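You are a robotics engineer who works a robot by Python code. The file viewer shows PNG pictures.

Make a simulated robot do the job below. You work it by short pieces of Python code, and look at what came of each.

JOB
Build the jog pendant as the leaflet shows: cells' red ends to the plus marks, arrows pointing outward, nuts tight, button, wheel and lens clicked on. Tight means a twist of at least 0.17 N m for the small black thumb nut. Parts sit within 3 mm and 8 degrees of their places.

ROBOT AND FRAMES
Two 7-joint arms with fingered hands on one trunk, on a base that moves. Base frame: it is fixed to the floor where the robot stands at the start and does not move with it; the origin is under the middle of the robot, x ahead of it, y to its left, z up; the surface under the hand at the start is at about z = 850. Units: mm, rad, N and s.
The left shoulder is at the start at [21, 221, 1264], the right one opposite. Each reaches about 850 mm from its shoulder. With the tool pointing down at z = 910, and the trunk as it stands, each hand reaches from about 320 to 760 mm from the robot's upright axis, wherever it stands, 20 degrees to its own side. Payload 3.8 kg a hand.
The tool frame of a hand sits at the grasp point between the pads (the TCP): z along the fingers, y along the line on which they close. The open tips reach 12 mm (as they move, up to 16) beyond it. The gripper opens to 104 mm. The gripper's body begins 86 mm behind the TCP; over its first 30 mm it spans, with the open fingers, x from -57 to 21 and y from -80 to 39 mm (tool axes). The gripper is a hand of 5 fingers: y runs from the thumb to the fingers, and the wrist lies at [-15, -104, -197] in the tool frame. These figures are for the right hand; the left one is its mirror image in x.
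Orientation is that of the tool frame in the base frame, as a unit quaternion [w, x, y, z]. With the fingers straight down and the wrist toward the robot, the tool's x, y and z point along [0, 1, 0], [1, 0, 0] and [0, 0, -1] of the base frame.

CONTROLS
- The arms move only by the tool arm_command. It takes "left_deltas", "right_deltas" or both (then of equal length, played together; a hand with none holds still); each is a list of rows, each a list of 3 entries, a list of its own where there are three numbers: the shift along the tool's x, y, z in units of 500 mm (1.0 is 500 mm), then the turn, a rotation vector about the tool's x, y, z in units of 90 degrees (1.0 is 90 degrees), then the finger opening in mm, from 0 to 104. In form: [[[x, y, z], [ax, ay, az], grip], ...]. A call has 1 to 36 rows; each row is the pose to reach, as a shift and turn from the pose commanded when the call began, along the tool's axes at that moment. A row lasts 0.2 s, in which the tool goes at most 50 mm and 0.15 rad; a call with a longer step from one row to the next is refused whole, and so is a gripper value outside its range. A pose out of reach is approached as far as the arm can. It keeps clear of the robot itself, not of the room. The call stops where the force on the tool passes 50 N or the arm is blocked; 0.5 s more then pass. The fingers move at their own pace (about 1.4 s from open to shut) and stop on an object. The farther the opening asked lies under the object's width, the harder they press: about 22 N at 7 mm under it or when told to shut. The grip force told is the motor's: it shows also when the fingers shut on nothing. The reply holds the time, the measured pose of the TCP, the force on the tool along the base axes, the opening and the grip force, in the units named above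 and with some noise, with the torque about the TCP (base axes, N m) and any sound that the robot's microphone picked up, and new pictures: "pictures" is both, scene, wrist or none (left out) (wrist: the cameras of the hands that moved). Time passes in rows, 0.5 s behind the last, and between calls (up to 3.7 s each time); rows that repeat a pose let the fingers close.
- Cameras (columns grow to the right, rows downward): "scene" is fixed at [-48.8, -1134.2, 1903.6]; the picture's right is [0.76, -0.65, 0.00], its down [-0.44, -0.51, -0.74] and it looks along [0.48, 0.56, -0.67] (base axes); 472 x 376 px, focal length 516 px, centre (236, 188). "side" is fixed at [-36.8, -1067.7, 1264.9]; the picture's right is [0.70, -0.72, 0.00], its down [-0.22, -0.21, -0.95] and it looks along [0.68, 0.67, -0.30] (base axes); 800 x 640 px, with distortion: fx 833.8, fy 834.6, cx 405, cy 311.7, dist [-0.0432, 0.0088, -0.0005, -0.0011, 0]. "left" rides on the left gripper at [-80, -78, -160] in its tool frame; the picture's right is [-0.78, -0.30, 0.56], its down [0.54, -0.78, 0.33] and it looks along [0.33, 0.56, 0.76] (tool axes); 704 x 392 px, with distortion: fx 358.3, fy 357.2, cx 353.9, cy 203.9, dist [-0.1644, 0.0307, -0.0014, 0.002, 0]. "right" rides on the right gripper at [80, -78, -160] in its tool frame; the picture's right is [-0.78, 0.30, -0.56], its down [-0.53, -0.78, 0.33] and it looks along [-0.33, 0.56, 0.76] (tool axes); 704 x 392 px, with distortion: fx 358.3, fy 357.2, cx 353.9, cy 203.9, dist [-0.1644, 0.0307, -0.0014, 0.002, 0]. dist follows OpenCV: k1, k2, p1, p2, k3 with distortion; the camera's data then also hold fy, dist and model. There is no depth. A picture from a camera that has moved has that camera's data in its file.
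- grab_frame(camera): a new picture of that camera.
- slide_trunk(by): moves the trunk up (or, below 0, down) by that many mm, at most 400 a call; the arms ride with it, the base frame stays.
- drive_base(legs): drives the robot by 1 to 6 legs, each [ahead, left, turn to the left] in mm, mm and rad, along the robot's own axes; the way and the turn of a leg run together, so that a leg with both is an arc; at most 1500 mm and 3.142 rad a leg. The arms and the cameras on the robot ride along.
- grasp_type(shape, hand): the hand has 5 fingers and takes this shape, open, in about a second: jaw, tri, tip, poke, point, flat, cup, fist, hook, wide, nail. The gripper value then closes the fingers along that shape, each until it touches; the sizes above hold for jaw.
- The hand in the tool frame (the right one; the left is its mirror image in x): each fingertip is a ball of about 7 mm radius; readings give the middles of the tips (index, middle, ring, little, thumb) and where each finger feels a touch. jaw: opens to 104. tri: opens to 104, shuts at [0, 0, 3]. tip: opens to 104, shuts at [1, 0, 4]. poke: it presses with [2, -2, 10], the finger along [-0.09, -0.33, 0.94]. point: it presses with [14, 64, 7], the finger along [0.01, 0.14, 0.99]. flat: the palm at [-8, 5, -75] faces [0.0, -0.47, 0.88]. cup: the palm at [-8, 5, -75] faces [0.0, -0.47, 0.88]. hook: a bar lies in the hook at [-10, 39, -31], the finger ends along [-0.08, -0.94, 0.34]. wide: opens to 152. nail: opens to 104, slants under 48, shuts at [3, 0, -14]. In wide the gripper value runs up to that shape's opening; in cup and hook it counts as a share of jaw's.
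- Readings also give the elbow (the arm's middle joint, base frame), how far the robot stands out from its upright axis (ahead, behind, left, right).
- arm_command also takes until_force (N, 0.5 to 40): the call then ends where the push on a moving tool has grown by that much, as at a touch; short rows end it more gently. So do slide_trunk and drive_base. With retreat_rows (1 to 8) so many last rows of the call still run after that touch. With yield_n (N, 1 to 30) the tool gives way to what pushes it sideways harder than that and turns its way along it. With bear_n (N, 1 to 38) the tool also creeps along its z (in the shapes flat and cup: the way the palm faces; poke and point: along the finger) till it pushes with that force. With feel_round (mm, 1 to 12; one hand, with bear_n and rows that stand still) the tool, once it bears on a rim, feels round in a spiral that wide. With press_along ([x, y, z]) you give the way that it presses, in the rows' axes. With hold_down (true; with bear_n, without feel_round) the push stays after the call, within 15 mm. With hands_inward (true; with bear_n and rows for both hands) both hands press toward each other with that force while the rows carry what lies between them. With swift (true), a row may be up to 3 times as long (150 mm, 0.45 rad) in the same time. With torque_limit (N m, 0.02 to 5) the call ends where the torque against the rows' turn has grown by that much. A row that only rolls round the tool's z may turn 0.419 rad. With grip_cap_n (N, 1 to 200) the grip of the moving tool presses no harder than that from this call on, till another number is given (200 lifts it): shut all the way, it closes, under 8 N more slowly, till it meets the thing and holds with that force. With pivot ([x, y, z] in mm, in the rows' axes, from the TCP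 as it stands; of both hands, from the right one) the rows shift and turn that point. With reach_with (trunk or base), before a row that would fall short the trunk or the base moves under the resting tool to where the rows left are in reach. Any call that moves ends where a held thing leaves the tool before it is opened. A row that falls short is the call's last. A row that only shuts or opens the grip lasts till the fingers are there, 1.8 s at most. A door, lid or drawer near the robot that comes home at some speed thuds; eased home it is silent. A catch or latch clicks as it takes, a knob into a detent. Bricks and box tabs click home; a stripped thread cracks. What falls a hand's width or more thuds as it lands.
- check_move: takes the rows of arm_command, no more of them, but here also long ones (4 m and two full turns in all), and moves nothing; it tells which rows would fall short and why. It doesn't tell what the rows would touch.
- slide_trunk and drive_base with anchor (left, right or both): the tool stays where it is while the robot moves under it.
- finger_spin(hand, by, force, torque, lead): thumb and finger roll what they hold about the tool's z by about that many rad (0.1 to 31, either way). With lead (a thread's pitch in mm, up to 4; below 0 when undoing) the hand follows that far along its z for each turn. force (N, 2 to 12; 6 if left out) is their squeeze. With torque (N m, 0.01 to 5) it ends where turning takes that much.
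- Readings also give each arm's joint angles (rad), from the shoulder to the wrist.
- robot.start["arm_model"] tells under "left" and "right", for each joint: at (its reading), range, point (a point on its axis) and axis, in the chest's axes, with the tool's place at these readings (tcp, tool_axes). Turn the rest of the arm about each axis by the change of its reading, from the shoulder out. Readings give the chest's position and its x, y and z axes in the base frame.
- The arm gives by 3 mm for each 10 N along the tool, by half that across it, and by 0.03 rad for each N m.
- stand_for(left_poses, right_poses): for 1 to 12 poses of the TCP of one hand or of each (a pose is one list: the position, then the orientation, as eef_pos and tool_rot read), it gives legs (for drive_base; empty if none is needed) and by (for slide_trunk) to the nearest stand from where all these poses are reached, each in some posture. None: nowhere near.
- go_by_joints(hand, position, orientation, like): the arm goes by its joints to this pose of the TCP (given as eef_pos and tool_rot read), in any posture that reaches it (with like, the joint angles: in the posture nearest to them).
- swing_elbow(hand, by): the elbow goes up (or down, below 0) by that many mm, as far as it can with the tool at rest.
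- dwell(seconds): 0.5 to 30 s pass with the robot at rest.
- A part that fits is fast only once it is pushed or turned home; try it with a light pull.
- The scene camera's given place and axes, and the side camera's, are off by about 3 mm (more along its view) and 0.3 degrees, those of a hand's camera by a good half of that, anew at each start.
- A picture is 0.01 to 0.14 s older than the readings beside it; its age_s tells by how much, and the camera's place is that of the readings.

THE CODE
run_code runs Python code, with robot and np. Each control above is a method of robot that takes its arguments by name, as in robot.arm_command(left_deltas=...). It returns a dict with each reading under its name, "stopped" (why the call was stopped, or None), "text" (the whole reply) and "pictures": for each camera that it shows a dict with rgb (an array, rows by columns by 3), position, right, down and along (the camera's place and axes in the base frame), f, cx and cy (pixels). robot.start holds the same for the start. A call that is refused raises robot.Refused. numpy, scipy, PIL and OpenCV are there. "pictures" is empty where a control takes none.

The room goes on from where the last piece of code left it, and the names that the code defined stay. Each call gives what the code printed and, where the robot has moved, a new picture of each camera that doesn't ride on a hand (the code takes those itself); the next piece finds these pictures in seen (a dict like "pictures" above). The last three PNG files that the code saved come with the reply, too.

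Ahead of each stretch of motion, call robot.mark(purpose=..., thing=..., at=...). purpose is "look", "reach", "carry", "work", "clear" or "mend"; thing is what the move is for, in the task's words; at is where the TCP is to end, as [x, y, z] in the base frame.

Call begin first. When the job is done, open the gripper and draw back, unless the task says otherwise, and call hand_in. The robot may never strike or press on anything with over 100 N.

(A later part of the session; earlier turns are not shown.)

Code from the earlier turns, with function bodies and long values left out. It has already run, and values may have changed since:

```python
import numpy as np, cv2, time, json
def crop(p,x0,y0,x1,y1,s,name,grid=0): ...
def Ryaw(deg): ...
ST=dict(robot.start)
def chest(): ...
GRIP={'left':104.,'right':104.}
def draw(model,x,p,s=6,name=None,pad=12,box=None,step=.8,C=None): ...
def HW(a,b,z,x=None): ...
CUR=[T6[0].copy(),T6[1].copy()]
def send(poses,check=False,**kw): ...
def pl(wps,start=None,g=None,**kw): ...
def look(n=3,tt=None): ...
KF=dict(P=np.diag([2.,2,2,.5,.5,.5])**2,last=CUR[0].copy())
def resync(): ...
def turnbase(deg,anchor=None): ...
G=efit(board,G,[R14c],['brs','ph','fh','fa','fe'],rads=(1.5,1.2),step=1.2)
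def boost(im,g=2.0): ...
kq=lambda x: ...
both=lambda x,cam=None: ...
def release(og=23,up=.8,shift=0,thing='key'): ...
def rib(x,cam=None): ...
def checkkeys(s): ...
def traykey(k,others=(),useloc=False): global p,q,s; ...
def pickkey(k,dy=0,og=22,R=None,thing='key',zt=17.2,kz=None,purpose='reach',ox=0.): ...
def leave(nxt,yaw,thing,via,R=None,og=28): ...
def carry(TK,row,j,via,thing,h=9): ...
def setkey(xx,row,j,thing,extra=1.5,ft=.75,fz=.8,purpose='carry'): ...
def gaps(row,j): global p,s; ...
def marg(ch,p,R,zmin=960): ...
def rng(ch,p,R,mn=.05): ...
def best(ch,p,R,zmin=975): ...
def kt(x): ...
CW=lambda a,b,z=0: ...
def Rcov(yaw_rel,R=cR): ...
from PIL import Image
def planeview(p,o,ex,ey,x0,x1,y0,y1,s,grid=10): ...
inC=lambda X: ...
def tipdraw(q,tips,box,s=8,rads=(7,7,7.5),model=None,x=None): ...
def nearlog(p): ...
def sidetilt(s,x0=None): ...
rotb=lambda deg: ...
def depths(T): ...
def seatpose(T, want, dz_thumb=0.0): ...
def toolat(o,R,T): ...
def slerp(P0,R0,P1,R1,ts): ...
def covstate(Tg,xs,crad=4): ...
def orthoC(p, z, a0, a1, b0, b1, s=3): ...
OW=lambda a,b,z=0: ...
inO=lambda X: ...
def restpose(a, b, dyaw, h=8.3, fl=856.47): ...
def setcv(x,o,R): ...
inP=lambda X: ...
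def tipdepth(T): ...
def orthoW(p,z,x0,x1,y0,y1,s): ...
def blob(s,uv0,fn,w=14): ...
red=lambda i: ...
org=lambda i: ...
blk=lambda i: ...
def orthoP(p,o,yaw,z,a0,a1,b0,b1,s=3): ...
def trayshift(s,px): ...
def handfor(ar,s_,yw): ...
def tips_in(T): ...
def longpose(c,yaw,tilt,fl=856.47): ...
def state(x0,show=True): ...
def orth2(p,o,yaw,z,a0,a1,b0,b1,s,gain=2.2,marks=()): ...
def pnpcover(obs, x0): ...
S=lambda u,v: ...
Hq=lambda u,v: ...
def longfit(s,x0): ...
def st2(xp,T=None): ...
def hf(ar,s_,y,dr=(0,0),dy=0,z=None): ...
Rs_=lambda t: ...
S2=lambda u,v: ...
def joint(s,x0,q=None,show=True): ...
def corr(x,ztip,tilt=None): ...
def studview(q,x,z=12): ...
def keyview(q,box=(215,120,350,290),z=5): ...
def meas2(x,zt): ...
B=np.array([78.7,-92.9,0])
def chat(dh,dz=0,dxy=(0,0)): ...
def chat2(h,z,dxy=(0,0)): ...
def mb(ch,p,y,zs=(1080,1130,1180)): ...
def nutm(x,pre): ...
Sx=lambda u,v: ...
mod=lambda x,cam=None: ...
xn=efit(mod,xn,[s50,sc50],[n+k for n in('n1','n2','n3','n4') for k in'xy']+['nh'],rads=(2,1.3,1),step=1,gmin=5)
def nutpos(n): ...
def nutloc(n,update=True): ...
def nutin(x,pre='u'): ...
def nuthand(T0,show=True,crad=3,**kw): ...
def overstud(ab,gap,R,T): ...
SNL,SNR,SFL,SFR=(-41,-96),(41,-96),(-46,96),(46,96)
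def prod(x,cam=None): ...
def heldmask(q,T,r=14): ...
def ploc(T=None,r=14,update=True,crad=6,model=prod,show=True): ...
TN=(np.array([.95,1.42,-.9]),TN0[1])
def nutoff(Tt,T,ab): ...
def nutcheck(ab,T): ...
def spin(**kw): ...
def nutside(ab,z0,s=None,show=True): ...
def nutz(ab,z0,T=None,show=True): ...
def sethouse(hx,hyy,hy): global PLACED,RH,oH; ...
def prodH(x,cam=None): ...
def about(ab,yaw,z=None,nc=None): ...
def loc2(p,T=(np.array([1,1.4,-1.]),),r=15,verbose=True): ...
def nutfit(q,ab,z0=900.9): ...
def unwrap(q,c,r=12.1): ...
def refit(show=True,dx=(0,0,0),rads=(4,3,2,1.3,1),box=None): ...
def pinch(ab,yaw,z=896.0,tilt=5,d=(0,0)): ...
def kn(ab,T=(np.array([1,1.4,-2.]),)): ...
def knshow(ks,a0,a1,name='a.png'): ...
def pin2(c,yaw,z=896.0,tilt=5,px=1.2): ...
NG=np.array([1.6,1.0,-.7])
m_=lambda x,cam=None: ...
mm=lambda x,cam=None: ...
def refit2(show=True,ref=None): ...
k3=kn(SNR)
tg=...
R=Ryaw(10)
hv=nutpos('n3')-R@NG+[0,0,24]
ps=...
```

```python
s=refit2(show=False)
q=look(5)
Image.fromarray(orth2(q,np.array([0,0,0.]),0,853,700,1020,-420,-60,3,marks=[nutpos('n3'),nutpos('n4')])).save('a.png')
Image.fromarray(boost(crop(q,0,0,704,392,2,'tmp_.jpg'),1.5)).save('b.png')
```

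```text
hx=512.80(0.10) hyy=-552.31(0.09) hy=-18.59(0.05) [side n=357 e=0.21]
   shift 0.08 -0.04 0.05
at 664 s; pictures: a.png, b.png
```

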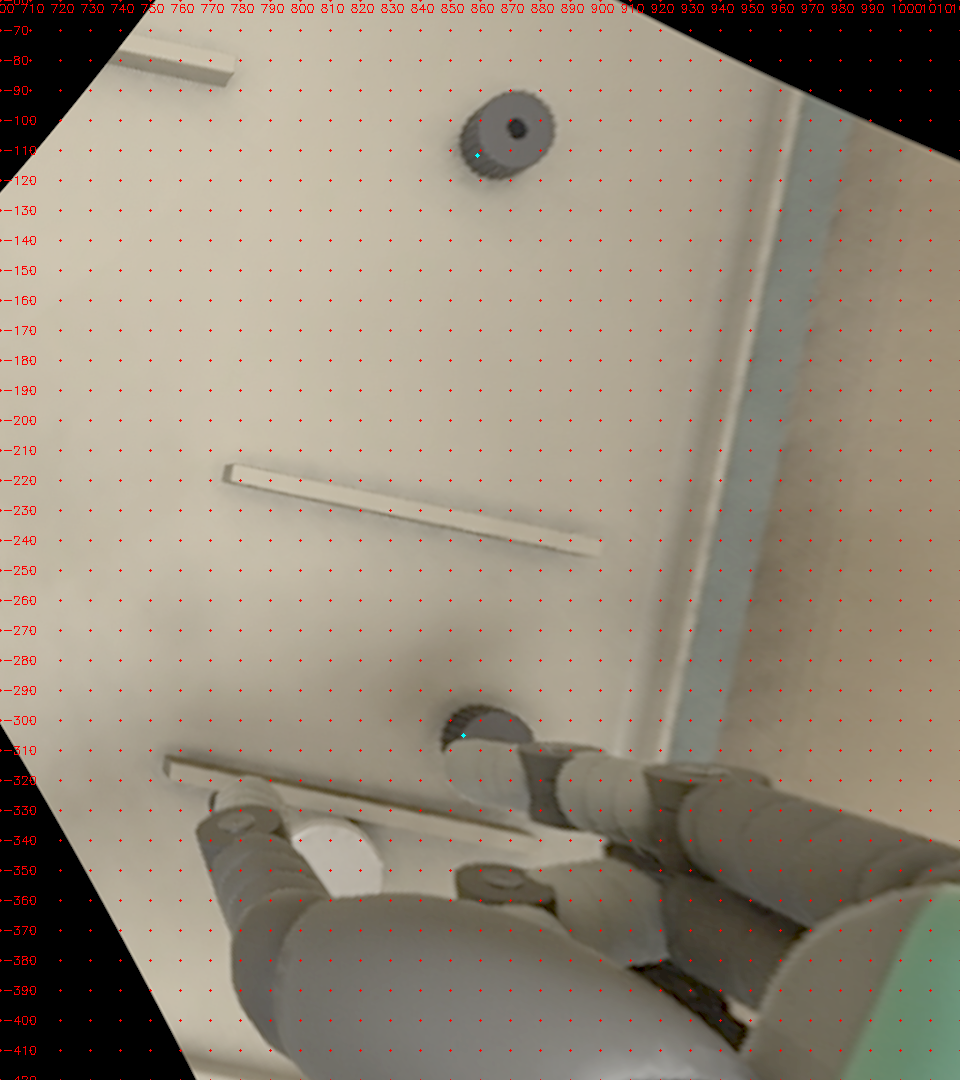

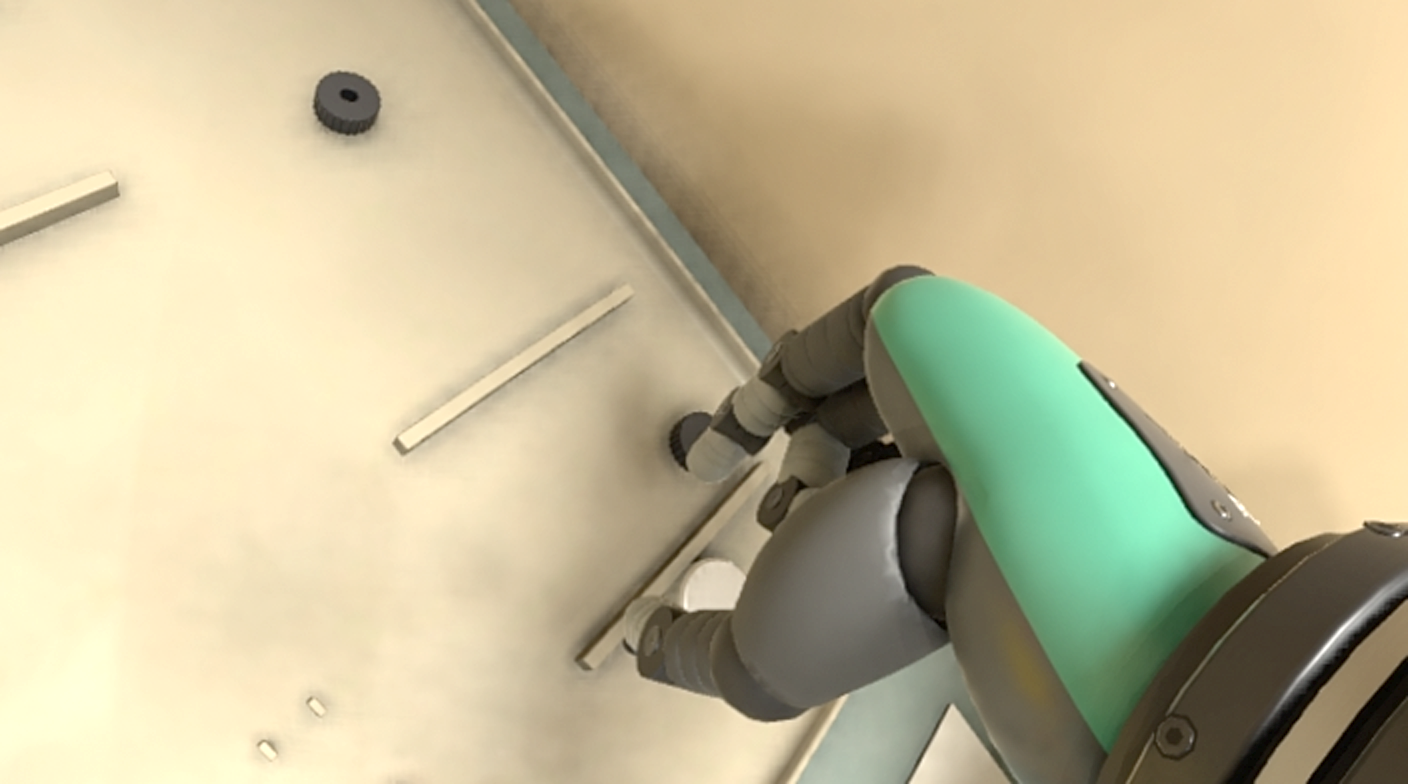

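```python
R=Ryaw(3); hv=nutpos('n3')-R@NG+[0,0,24]
ps=pl([(hv+[-10,1,16],R,38),(hv,R,38)],v=25,rnd=8)
r=send(ps,check=True,until_force=6); resync()
q,mod1=nutloc('n3'); Image.fromarray(draw(mod1,xn,q,4,box=(230,120,520,370))).save('a.png')
```

```text
t 667.6 stopped: None | pos [853.0, -305.0, 892.3] F [0.6, 0.4, -0.6] T [-0.01, 0.02, 0.0] w 35.3 gf 0.1 | q [1.431, 0.927, -1.538, 0.979, 1.246, -0.775, 0.497] elbow [441.6, -429.5, 1157.5]
   > right joints allow a turn about the tool's z of: [1.047, -0.698]
   aim [ 853.62 -306.92  893.1 ] cam-aim [ 0.87 -1.23 -0.1 ] eef-aim [-0.62  1.92 -0.8 ] turn [ 0.19 -0.11  0.22] 5 rows; tips [0.3, 25.2, 3.8] [-0.4, -26.9, 2.2]
 [v123 n=97 e=0.31]
   cal v123 [ 1.22 -0.1   0.93  0.01  0.03 -0.01] sd [0.56 0.58 0.91 0.15 0.15 0.15]
   true-aim [ 1.09 -1.22  0.07] turn [-0.02 -0.02 -0.  ]
at 668 s; pictures: scene, side, a.png
```

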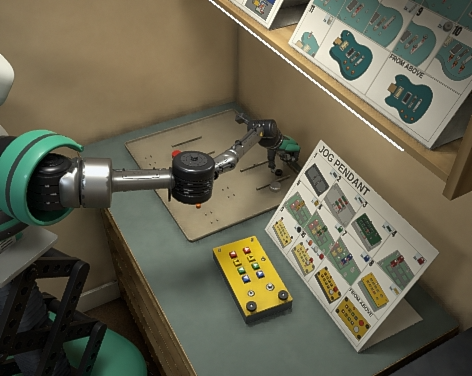

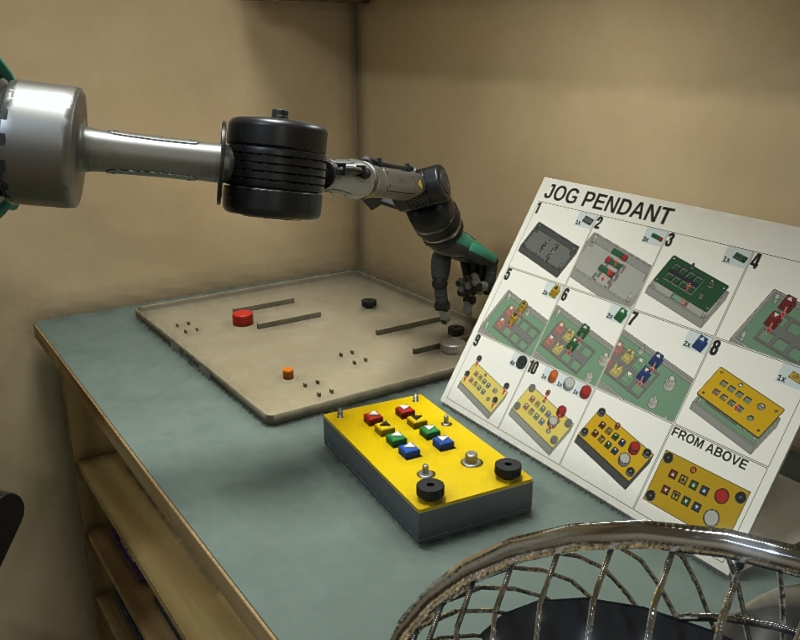

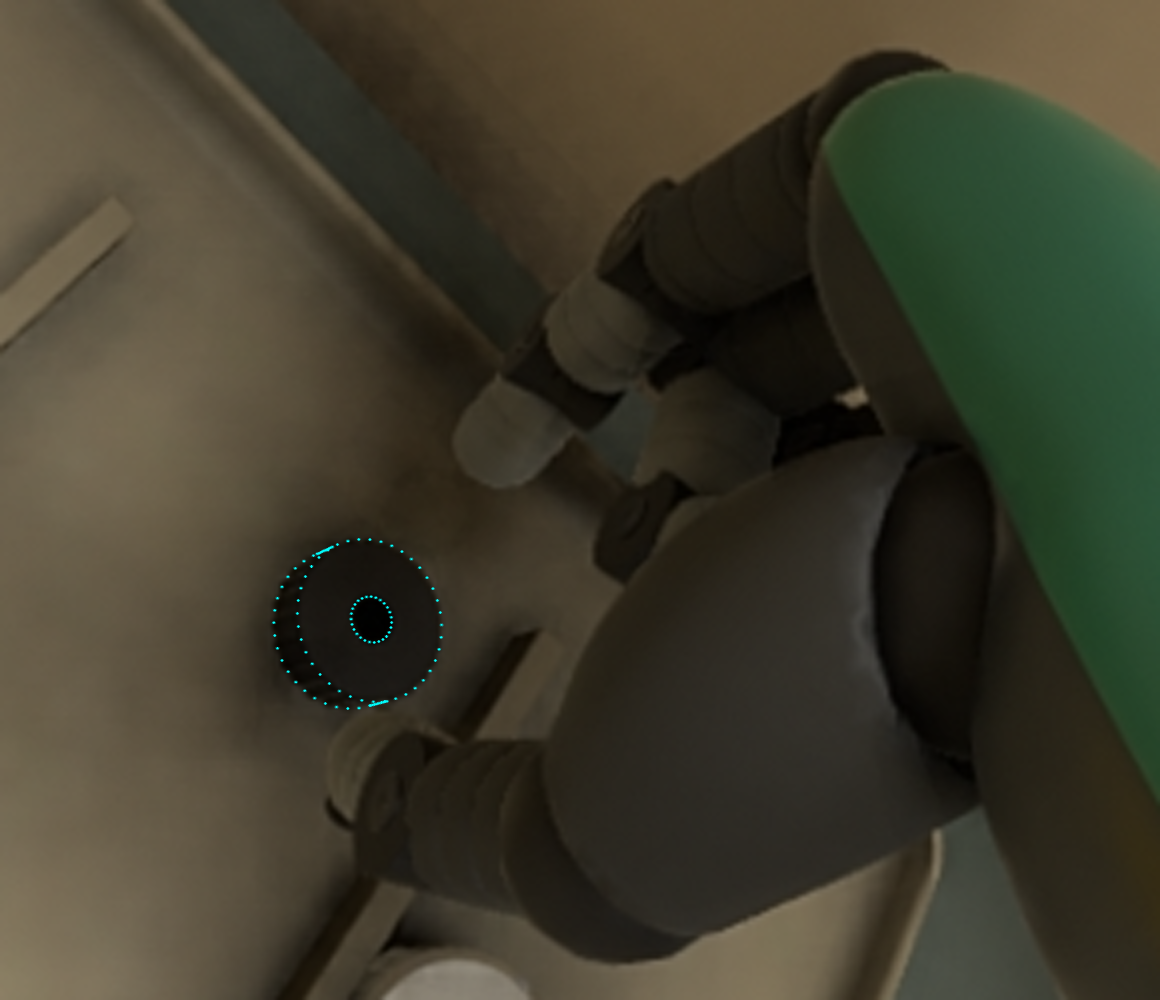

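```python
gp=nutpos('n3')-R@NG
ps=pl([(gp+[0,0,12],R,38),(gp,R,34)],v=9,rnd=4)+[(gp,R,34)]+[(gp,R,10)]*2
r=send(ps,grip_cap_n=10)
TN3=nuthand(TN)
ch=chest(); print([round(best(ch,HW(*SFR,905),y),2) for y in(50,60,70,80,90)],[round(best(ch,HW(*SFL,905),y),2) for y in(30,40,50,60)])
```

```text
t 670.0 stopped: None | pos [852.0, -303.3, 868.2] F [0.2, 1.0, -0.1] T [-0.02, -0.04, -0.01] w 18.6 gf 8.4 | q [1.388, 0.904, -1.538, 0.951, 1.232, -0.731, 0.511] elbow [444.4, -420.7, 1146.0]
   > right_mean force: [0.12, 0.0, -0.14]
   > right_touch: [[0.9, 10.2, 3.5], -, -, -, [-1.8, -12.6, 3.0]]
   > right joints allow a turn about the tool's z of: [1.047, -0.524]
   aim [ 853.62 -306.92  869.1 ] cam-aim [-1.39  2.51 -0.59] eef-aim [-1.62  3.62 -0.9 ] turn [ 0.26 -0.17  0.33] 7 rows; tips [1.2, 16.0, 3.6] [-0.5, -17.8, 2.9]
ux=853.55(0.37) uy=-307.69(0.31) uz=870.08(0.64) urx=1.26(1.16) ury=0.69(1.56) [cur n=58 e=0.34]
   nut in tool [-0.76 -0.11 -0.98] axis [-0.02  0.01 -1.  ] tilt 1.4
[0.66, 0.69, 0.64, 0.61, 0.55] [0.31, 0.38, 0.45, 0.51]
at 670 s; pictures: scene, side, a.png
```

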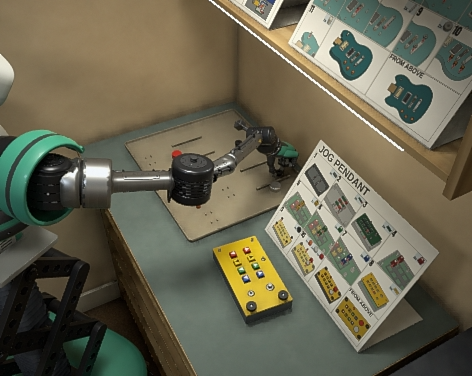

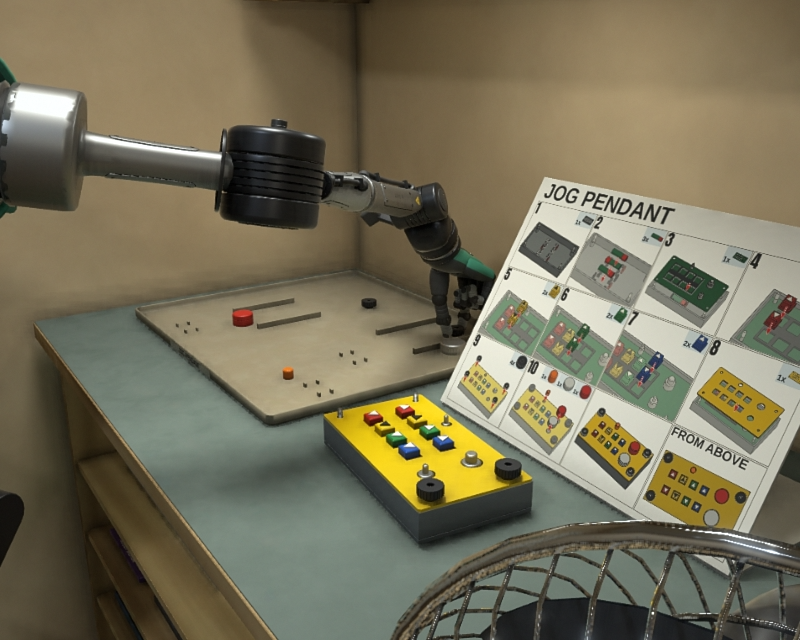

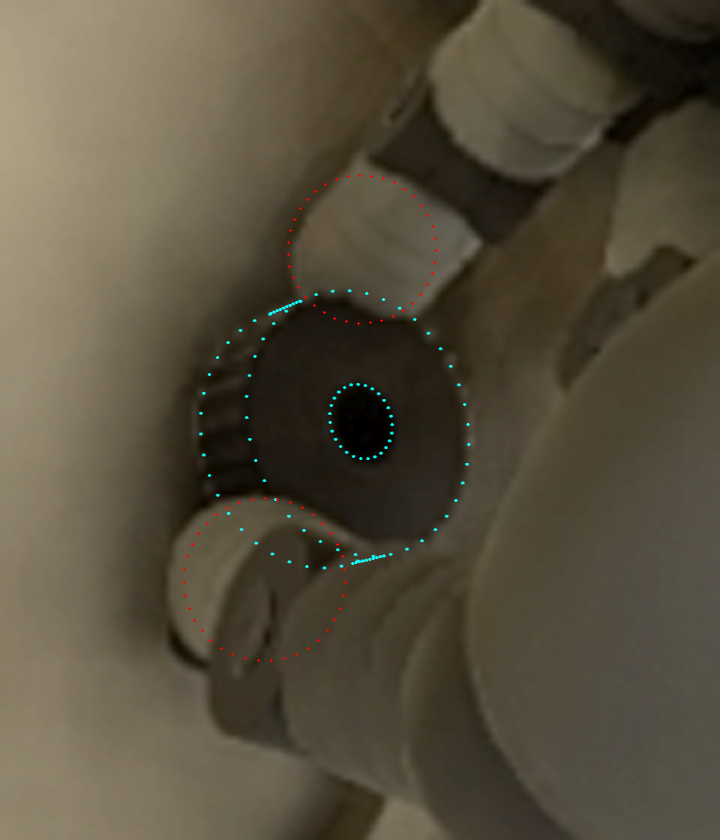

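```python
TN3=(TN3[0],TN[1]); R=Ryaw(77); hv=overstud(SFR,8,R,TN3); print(hv)
robot.mark(purpose='carry',thing='thumb nut',at=overstud(SFR,-5.8,R,TN3).round(1).tolist())
ps=pl([(CUR[0]+[-5,0,42],3,10),([740,-318,942],20,10),([640,-385,945],48,10),(hv+[4,14,20],Ryaw(73),10),(hv,R,10)],v=40,w=.12,rnd=12)
r=send(ps,check=True,grip_cap_n=5); resync()
TN3,d=nutcheck(SFR,TN3)
```

```text
[ 586.29 -475.71  917.82]
t 673.2 stopped: None | pos [585.0, -474.1, 916.8] F [0.9, 0.1, -0.4] T [0.03, -0.01, -0.03] w 18.7 gf 4.8 | q [1.456, 1.773, -1.651, 1.511, 2.309, -1.171, -1.504] elbow [257.4, -573.8, 1203.3]
   > right_touch: [[-0.7, 12.2, 3.8], -, -, -, [-1.8, -11.8, 3.5]]
   > right joints allow a turn about the tool's z of: [1.047, -1.92]
   aim [ 586.29 -475.71  917.82] cam-aim [ 0.58  1.19 -1.12] eef-aim [-1.29  1.61 -1.02] turn [ 0.29 -0.12  0.35] 14 rows; tips [-0.9, 17.4, 3.5] [-0.5, -17.8, 2.9]
   nut in tool [-0.85  0.38 -0.89] axis [-0.02  0.04 -1.  ] tilt 2.6
 [v124 n=93 e=0.06]
   cal v124 [ 0.63  2.25  2.13  0.36  0.18 -0.24] sd [0.88 0.78 0.46 0.18 0.25 0.13]
   true-aim [ 2.58  0.31 -1.38] turn [ 0.25 -0.23  0.32]
   nut bottom - stud tip [2.71 1.13 6.08]
at 673 s; pictures: scene, side, a.png
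```

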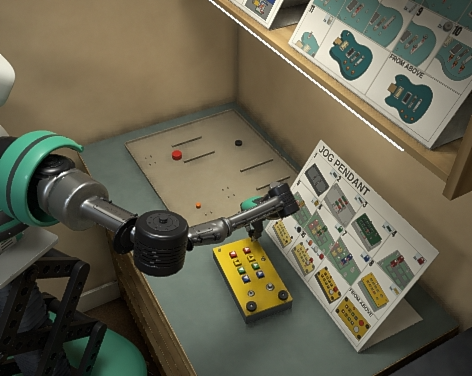

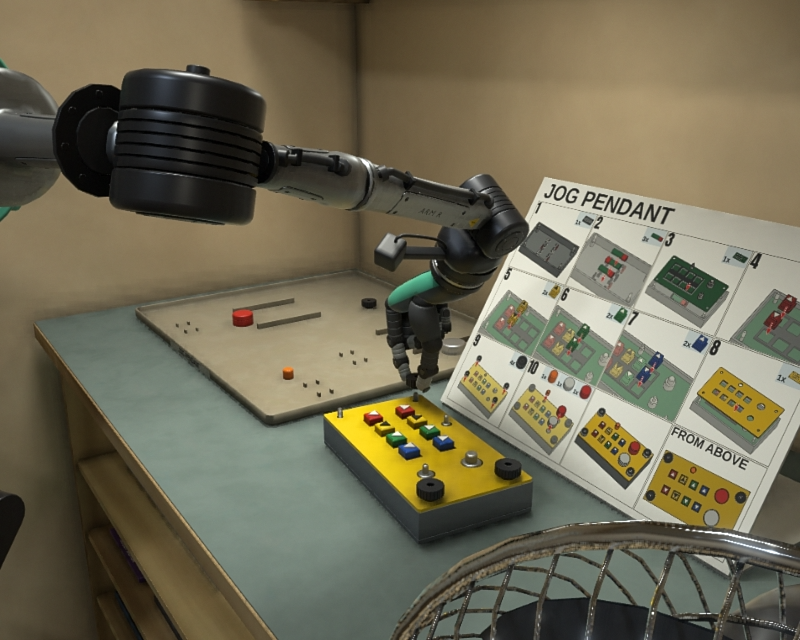

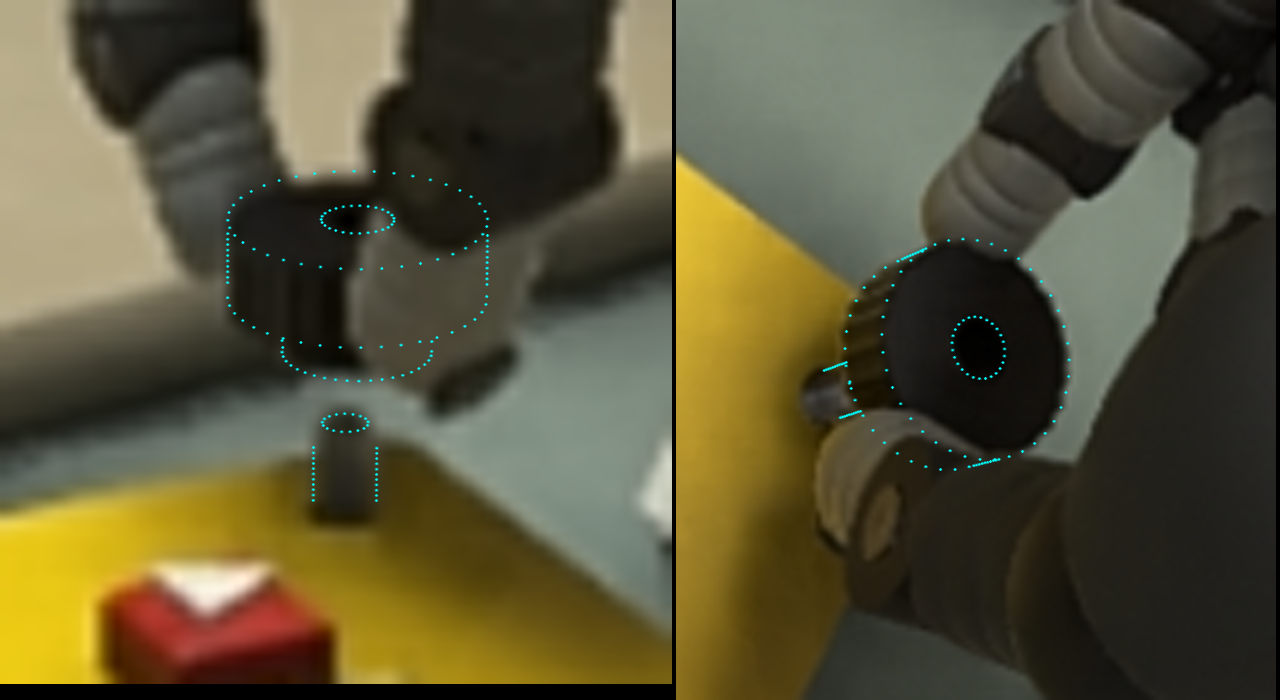

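```python
CUR[0]=CUR[0]+[.25,.15,-.4]; KF['last']=CUR[0].copy()
ps=[(overstud(SFR,g,R,TN3),R,10) for g in (5,4,3,1.8,.5,-1,-2.5,-4,-5.2,-6.2)]
r=send(ps,until_force=2.5)
TN3,d=nutcheck(SFR,TN3)
```

```text
t 675.5 stopped: None | pos [582.4, -474.9, 905.2] F [-0.7, 0.1, 0.7] T [0.03, 0.02, 0.0] w 18.5 gf 4.8 | q [1.442, 1.772, -1.672, 1.51, 2.323, -1.145, -1.529] elbow [258.2, -575.2, 1205.0]
   > right_touch: [[-1.4, 12.0, 4.5], -, -, -, [-2.0, -11.7, 3.7]]
   > right joints allow a turn about the tool's z of: [0.873, -1.92]
   aim [ 586.09 -476.17  903.71] cam-aim [-2.92  0.91  1.25] eef-aim [-3.69  1.27  1.49] turn [ 0.13 -0.01  0.34] 10 rows; tips [-0.9, 17.4, 3.5] [-0.5, -17.8, 2.9]
   nut in tool [-0.76  0.35 -0.96] axis [ 0.    0.04 -1.  ] tilt 2.0
 [v125 n=91 e=0.08]
   cal v125 [-0.31  0.78 -1.56  0.28  0.15 -0.18] sd [0.81 0.71 0.41 0.17 0.24 0.12]
   true-aim [-0.44 -0.48  1.26] turn [ 0.2  -0.18  0.24]
   nut bottom - stud tip [-0.5  -0.45 -4.86]
at 676 s; pictures: scene, side, a.png
```

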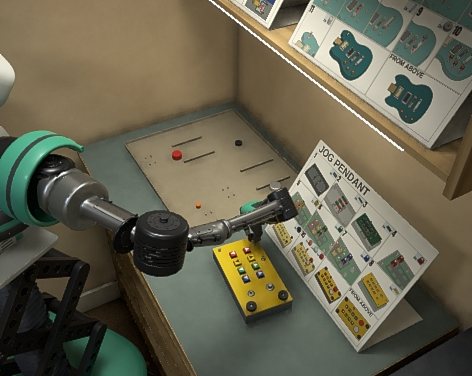

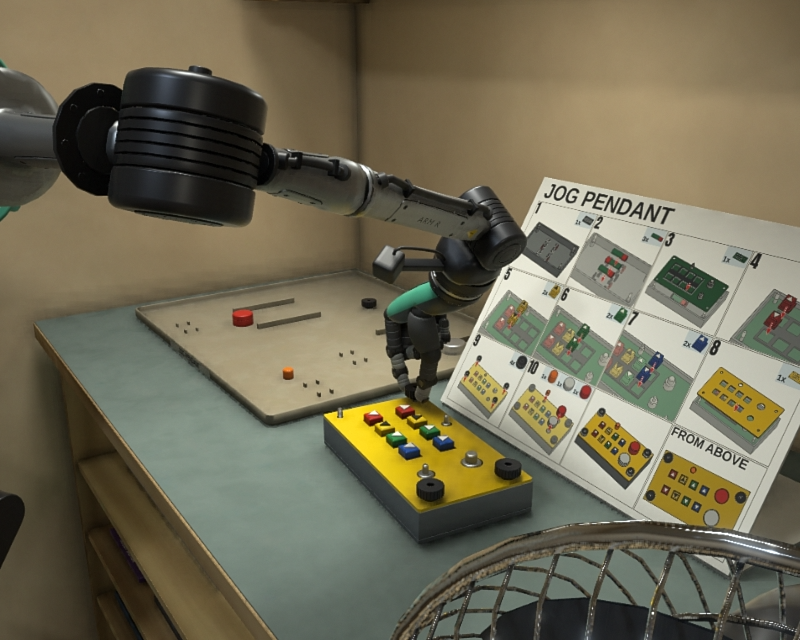

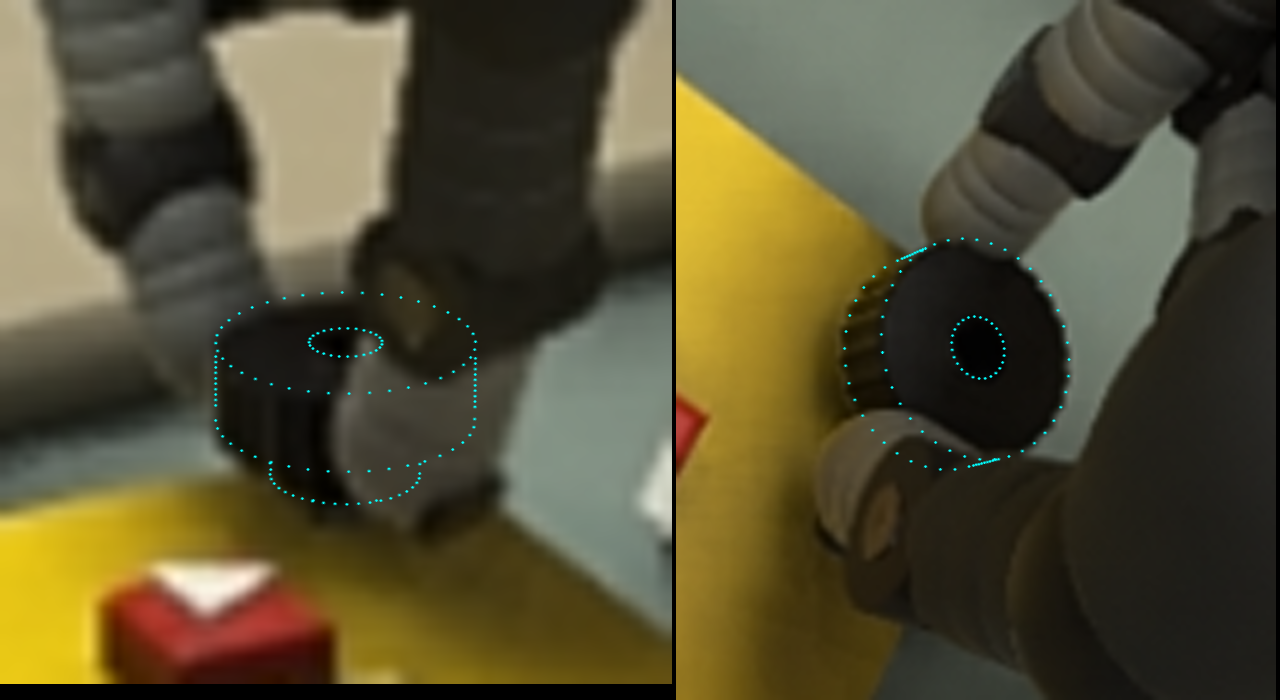

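```python
c=HW(*SFR,0); pe,Re=pin2(c,77,z=901.2,tilt=0,px=1.9); print(CUR[0],pe)
robot.mark(purpose='work',thing='thumb nut',at=(pe-[0,0,4]).round(1).tolist())
r=send([(CUR[0],R,25),(pe,Re,25)],grip_cap_n=12)
k2=kn(SFR); print(nuthand((np.array([1.9,1.3,-1.]),TN[1]),show=True)[0])
```

```text
[ 585.65 -476.65  904.97] [ 588.56 -477.68  903.9 ]
t 677.0 stopped: None | pos [584.9, -476.3, 904.2] F [-0.2, 0.3, -0.1] T [0.01, -0.01, -0.01] w 24.7 gf 0.1 | q [1.44, 1.761, -1.674, 1.492, 2.327, -1.147, -1.534] elbow [264.4, -574.4, 1201.9]
   > right joints allow a turn about the tool's z of: [0.873, -1.92]
   aim [ 588.56 -477.68  903.9 ] cam-aim [-2.05  0.88 -0.52] eef-aim [-3.66  1.38  0.3 ] turn [ 0.07 -0.12  0.31] 2 rows; tips [-0.8, 20.0, 4.7] [-1.0, -21.2, 2.9]
 [v126 n=92 e=0.09]
   cal v126 [-0.91  1.15  0.13  0.31  0.23 -0.13] sd [0.78 0.67 0.4  0.16 0.24 0.12]
   true-aim [ 0.12  0.05 -0.33] turn [ 0.27 -0.23  0.2 ]
   nut [ 587.06 -476.23  900.9 ] stud [ 587.   -475.99] TCP [ 588.7 -477.6  903.6] yaw 77.2 nut in tool [1.9  0.99 2.67]
ux=586.72(0.30) uy=-476.37(0.21) uz=905.48(0.53) urx=0.44(0.89) ury=0.99(0.91) [cur n=81 e=0.22]
   nut in tool [ 2.09  0.87 -1.58] axis [-0.01  0.02 -1.  ] tilt 1.1
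[ 2.09  0.87 -1.58]
at 677 s; pictures: scene, side, a.png
```

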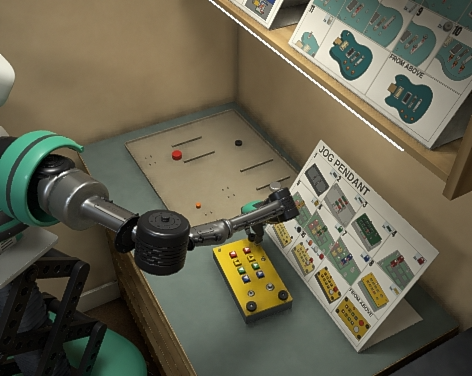

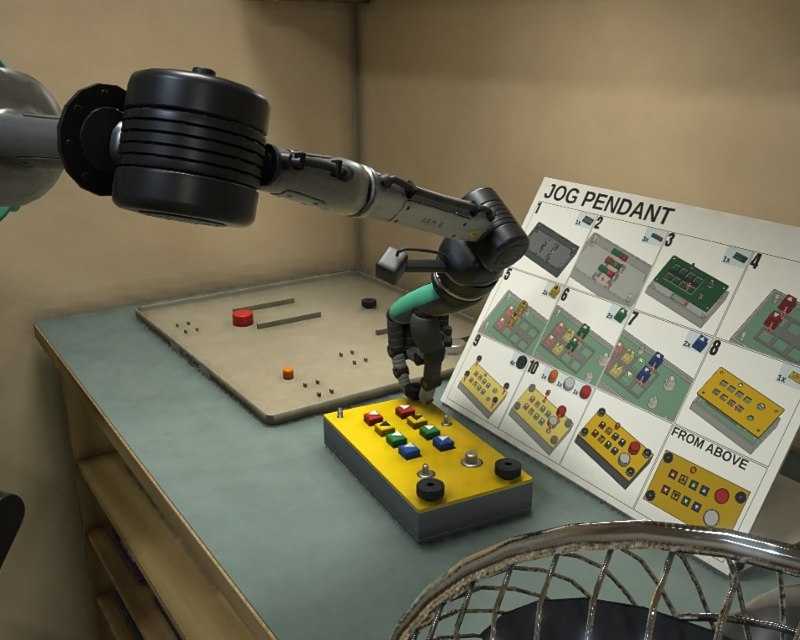

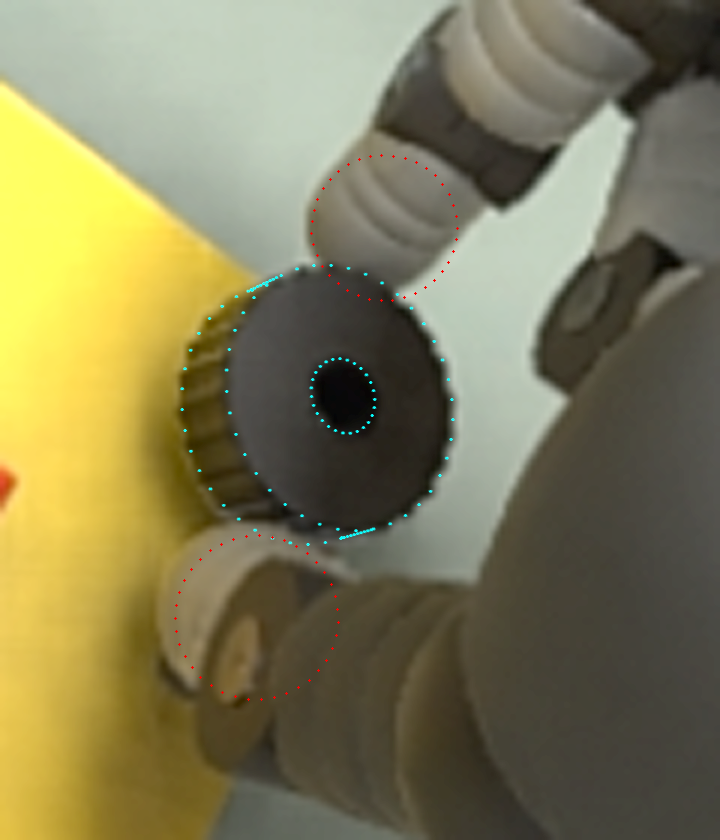

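```python
CUR[0]=k2['q']['T'][0].copy(); KF['last']=CUR[0].copy()
r=spin(by=20,force=6,lead=1.25)
GRIP['right']=r['right_grip_width']; CUR[0]=CUR[0]-[0,0,r['fingers rolled']/6.283*1.25]
s=refit2(show=False)
z,q=nutz(SFR,901.5)
```

```text
t 734.6 stopped: None | pos [585.3, -475.9, 899.0] F [-0.2, -0.7, -0.1] T [-0.02, -0.01, 0.01] w 25.0 gf 0.1 | q [1.436, 1.756, -1.682, 1.489, 2.332, -1.138, -1.543] elbow [266.3, -571.5, 1200.3]
   > right_mean force: [0.23, 0.83, -0.06]
   > fingers rolled: 20.001
   > strokes: 28
   moved [ 0.4  0.4 -5.2] [9.6, 19.3, 3.9] [-9.1, -19.9, 4.3]
   turn [0.11 0.02 0.27]
hx=512.76(0.10) hyy=-552.37(0.10) hy=-18.61(0.05) [side n=318 e=0.19]
   shift -0.04 -0.06 -0.02
 [v127 n=92 e=0.10]
   cal v127 [-1.05  1.23 -0.62  0.37  0.26 -0.1 ] sd [0.73 0.6  0.35 0.15 0.22 0.11]
   true-aim [-0.28 -0.18  0.23] turn [ 0.35 -0.23  0.2 ]
uz=900.61(0.24) ux=587.09(0.13) uy=-476.27(0.09) [v127 n=89 e=0.39]
   nut top 900.61; in tool [ 1.62  1.21 -0.79] TCP [ 588.4 -477.8  899.8]
at 735 s; pictures: scene, side, a.png
```

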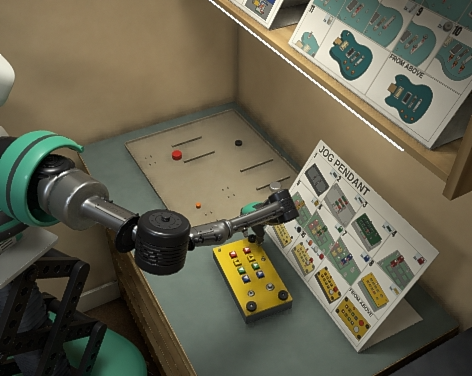

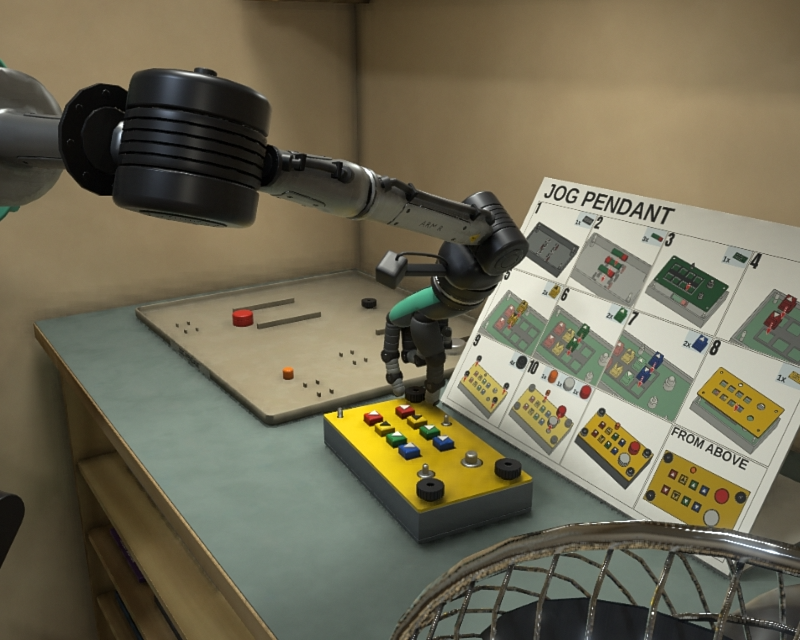

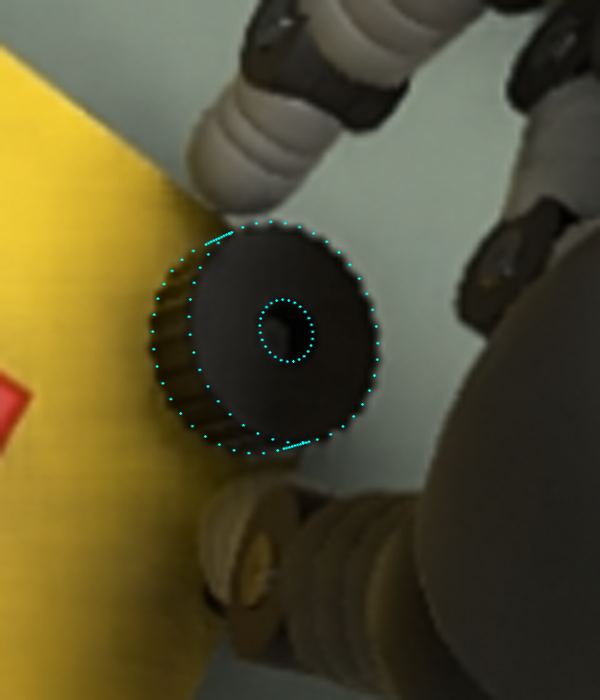

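```python
CUR[0]=q['T'][0].copy(); KF['last']=CUR[0].copy()
k2=kn(SFR)
r=spin(by=6,force=8)
s=refit2(show=False)
k3=kn(SFR); knshow([k2,k3],150,270)
z,q=nutz(SFR,900.8,show=False)
```

```text
[v128 n=92 e=0.10]
   cal v128 [-0.9   1.22 -0.23  0.37  0.25 -0.1 ] sd [0.73 0.61 0.35 0.15 0.22 0.11]
   true-aim [-0.    0.02 -0.  ] turn [ 0.35 -0.22  0.2 ]
   nut [ 586.93 -476.51  900.9 ] stud [ 586.99 -476.07] TCP [ 588.4 -477.8  899.8] yaw 77.2 nut in tool [ 1.71  0.93 -1.08]
t 741.9 stopped: it turns too hard, or the strokes slip, at about 0.18 N m | pos [585.3, -476.0, 899.0] F [0.5, -0.1, -0.1] T [-0.01, 0.0, -0.03] w 30.2 gf 0.2 | q [1.436, 1.756, -1.682, 1.489, 2.332, -1.138, -1.543] elbow [266.3, -571.5, 1200.3]
   > right_mean force: [-0.81, -0.61, 0.03]
   > fingers rolled: 1.012
   > strokes: 2
   > stopped: it turns too hard, or the strokes slip, at about 0.18 N m
   moved [ 0.  -0.1  0. ] [0.0, 22.1, 4.0] [0.5, -22.3, 2.0]
   turn [0.11 0.02 0.26]
hx=512.77(0.10) hyy=-552.36(0.10) hy=-18.61(0.05) [side n=316 e=0.19]
   shift 0.01 0.01 0.0
 [v129 n=93 e=0.07]
   cal v129 [-0.26  0.81 -0.51  0.22  0.11 -0.21] sd [0.73 0.6  0.33 0.16 0.22 0.11]
   true-aim [ 0.06 -0.21  0.39] turn [ 0.13 -0.17  0.25]
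   nut [ 587.3 -476.3  900.9] stud [ 587.   -476.05] TCP [ 588.5 -478.   900.2] yaw 77.2 nut in tool [ 1.51  1.42 -0.69]
 [v130 n=93 e=0.07]
   cal v130 [-0.24  0.83 -0.5   0.23  0.11 -0.21] sd [0.73 0.61 0.33 0.16 0.22 0.11]
   true-aim [ 0.07 -0.21  0.38] turn [ 0.13 -0.17  0.25]
uz=901.12(0.25) ux=587.10(0.13) uy=-476.24(0.10) [v130 n=85 e=0.36]
   nut top 901.12; in tool [ 1.72  1.43 -0.92] TCP [ 588.5 -478.   900.2]
at 742 s; pictures: scene, side, a.png
```

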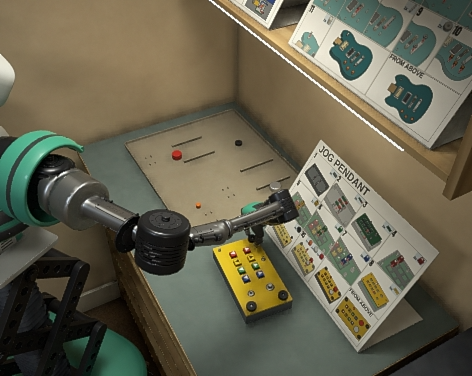

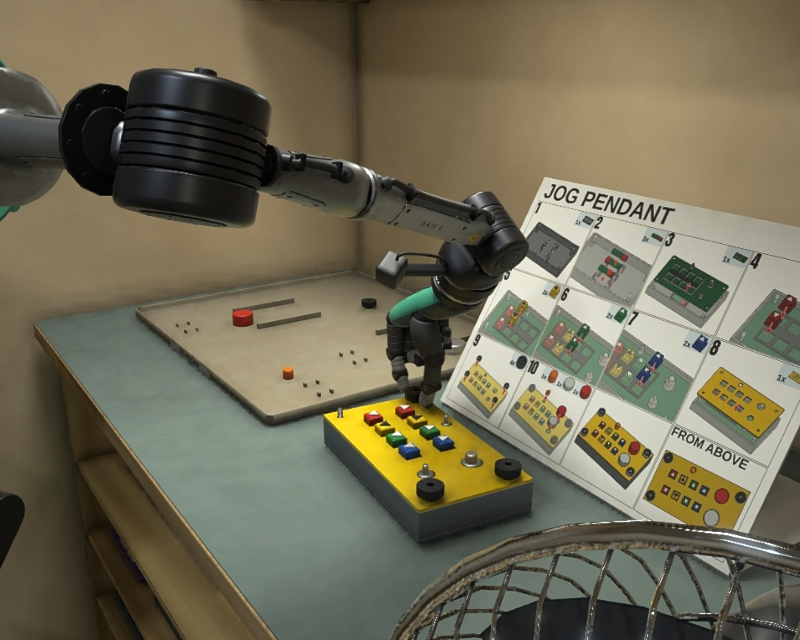

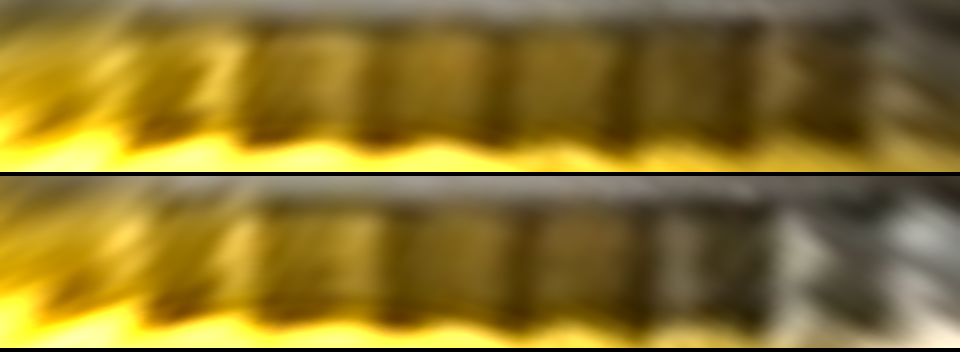

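```python
r=spin(by=0.9,force=12)
hy0=G['hy']; s=refit2(show=False)
k4=kn(SFR); knshow([k3,k4],150,270); print('housing turned',G['hy']-hy0)
```

```text
t 753.1 stopped: None | pos [585.4, -475.8, 899.1] F [-0.7, -0.4, 0.1] T [0.02, 0.01, 0.01] w 30.4 gf 0.1 | q [1.436, 1.756, -1.682, 1.489, 2.332, -1.136, -1.543] elbow [262.6, -574.5, 1204.2]
   > right_mean force: [-0.31, -0.53, 0.13]
   > fingers rolled: 0.908
   > strokes: 4
   moved [0.1 0.2 0.1] [6.1, 19.7, 3.5] [-4.8, -19.9, 2.5]
   turn [0.12 0.01 0.27]
hx=512.86(0.10) hyy=-552.39(0.10) hy=-18.69(0.05) [side n=317 e=0.21]
   shift 0.09 -0.03 -0.08
 [v131 n=91 e=0.08]
   cal v131 [ 0.25  0.16 -0.35  0.14 -0.01 -0.32] sd [0.73 0.61 0.34 0.16 0.22 0.11]
   true-aim [0.12 0.18 0.53] turn [-0.03 -0.12  0.32]
   nut [ 587.48 -476.53  900.9 ] stud [ 587.2  -476.19] TCP [ 588.5 -477.6  900.3] yaw 77.3 nut in tool [ 1.25  0.85 -0.56]
housing turned -0.07946409800391407
at 753 s; pictures: scene, side, a.png
```

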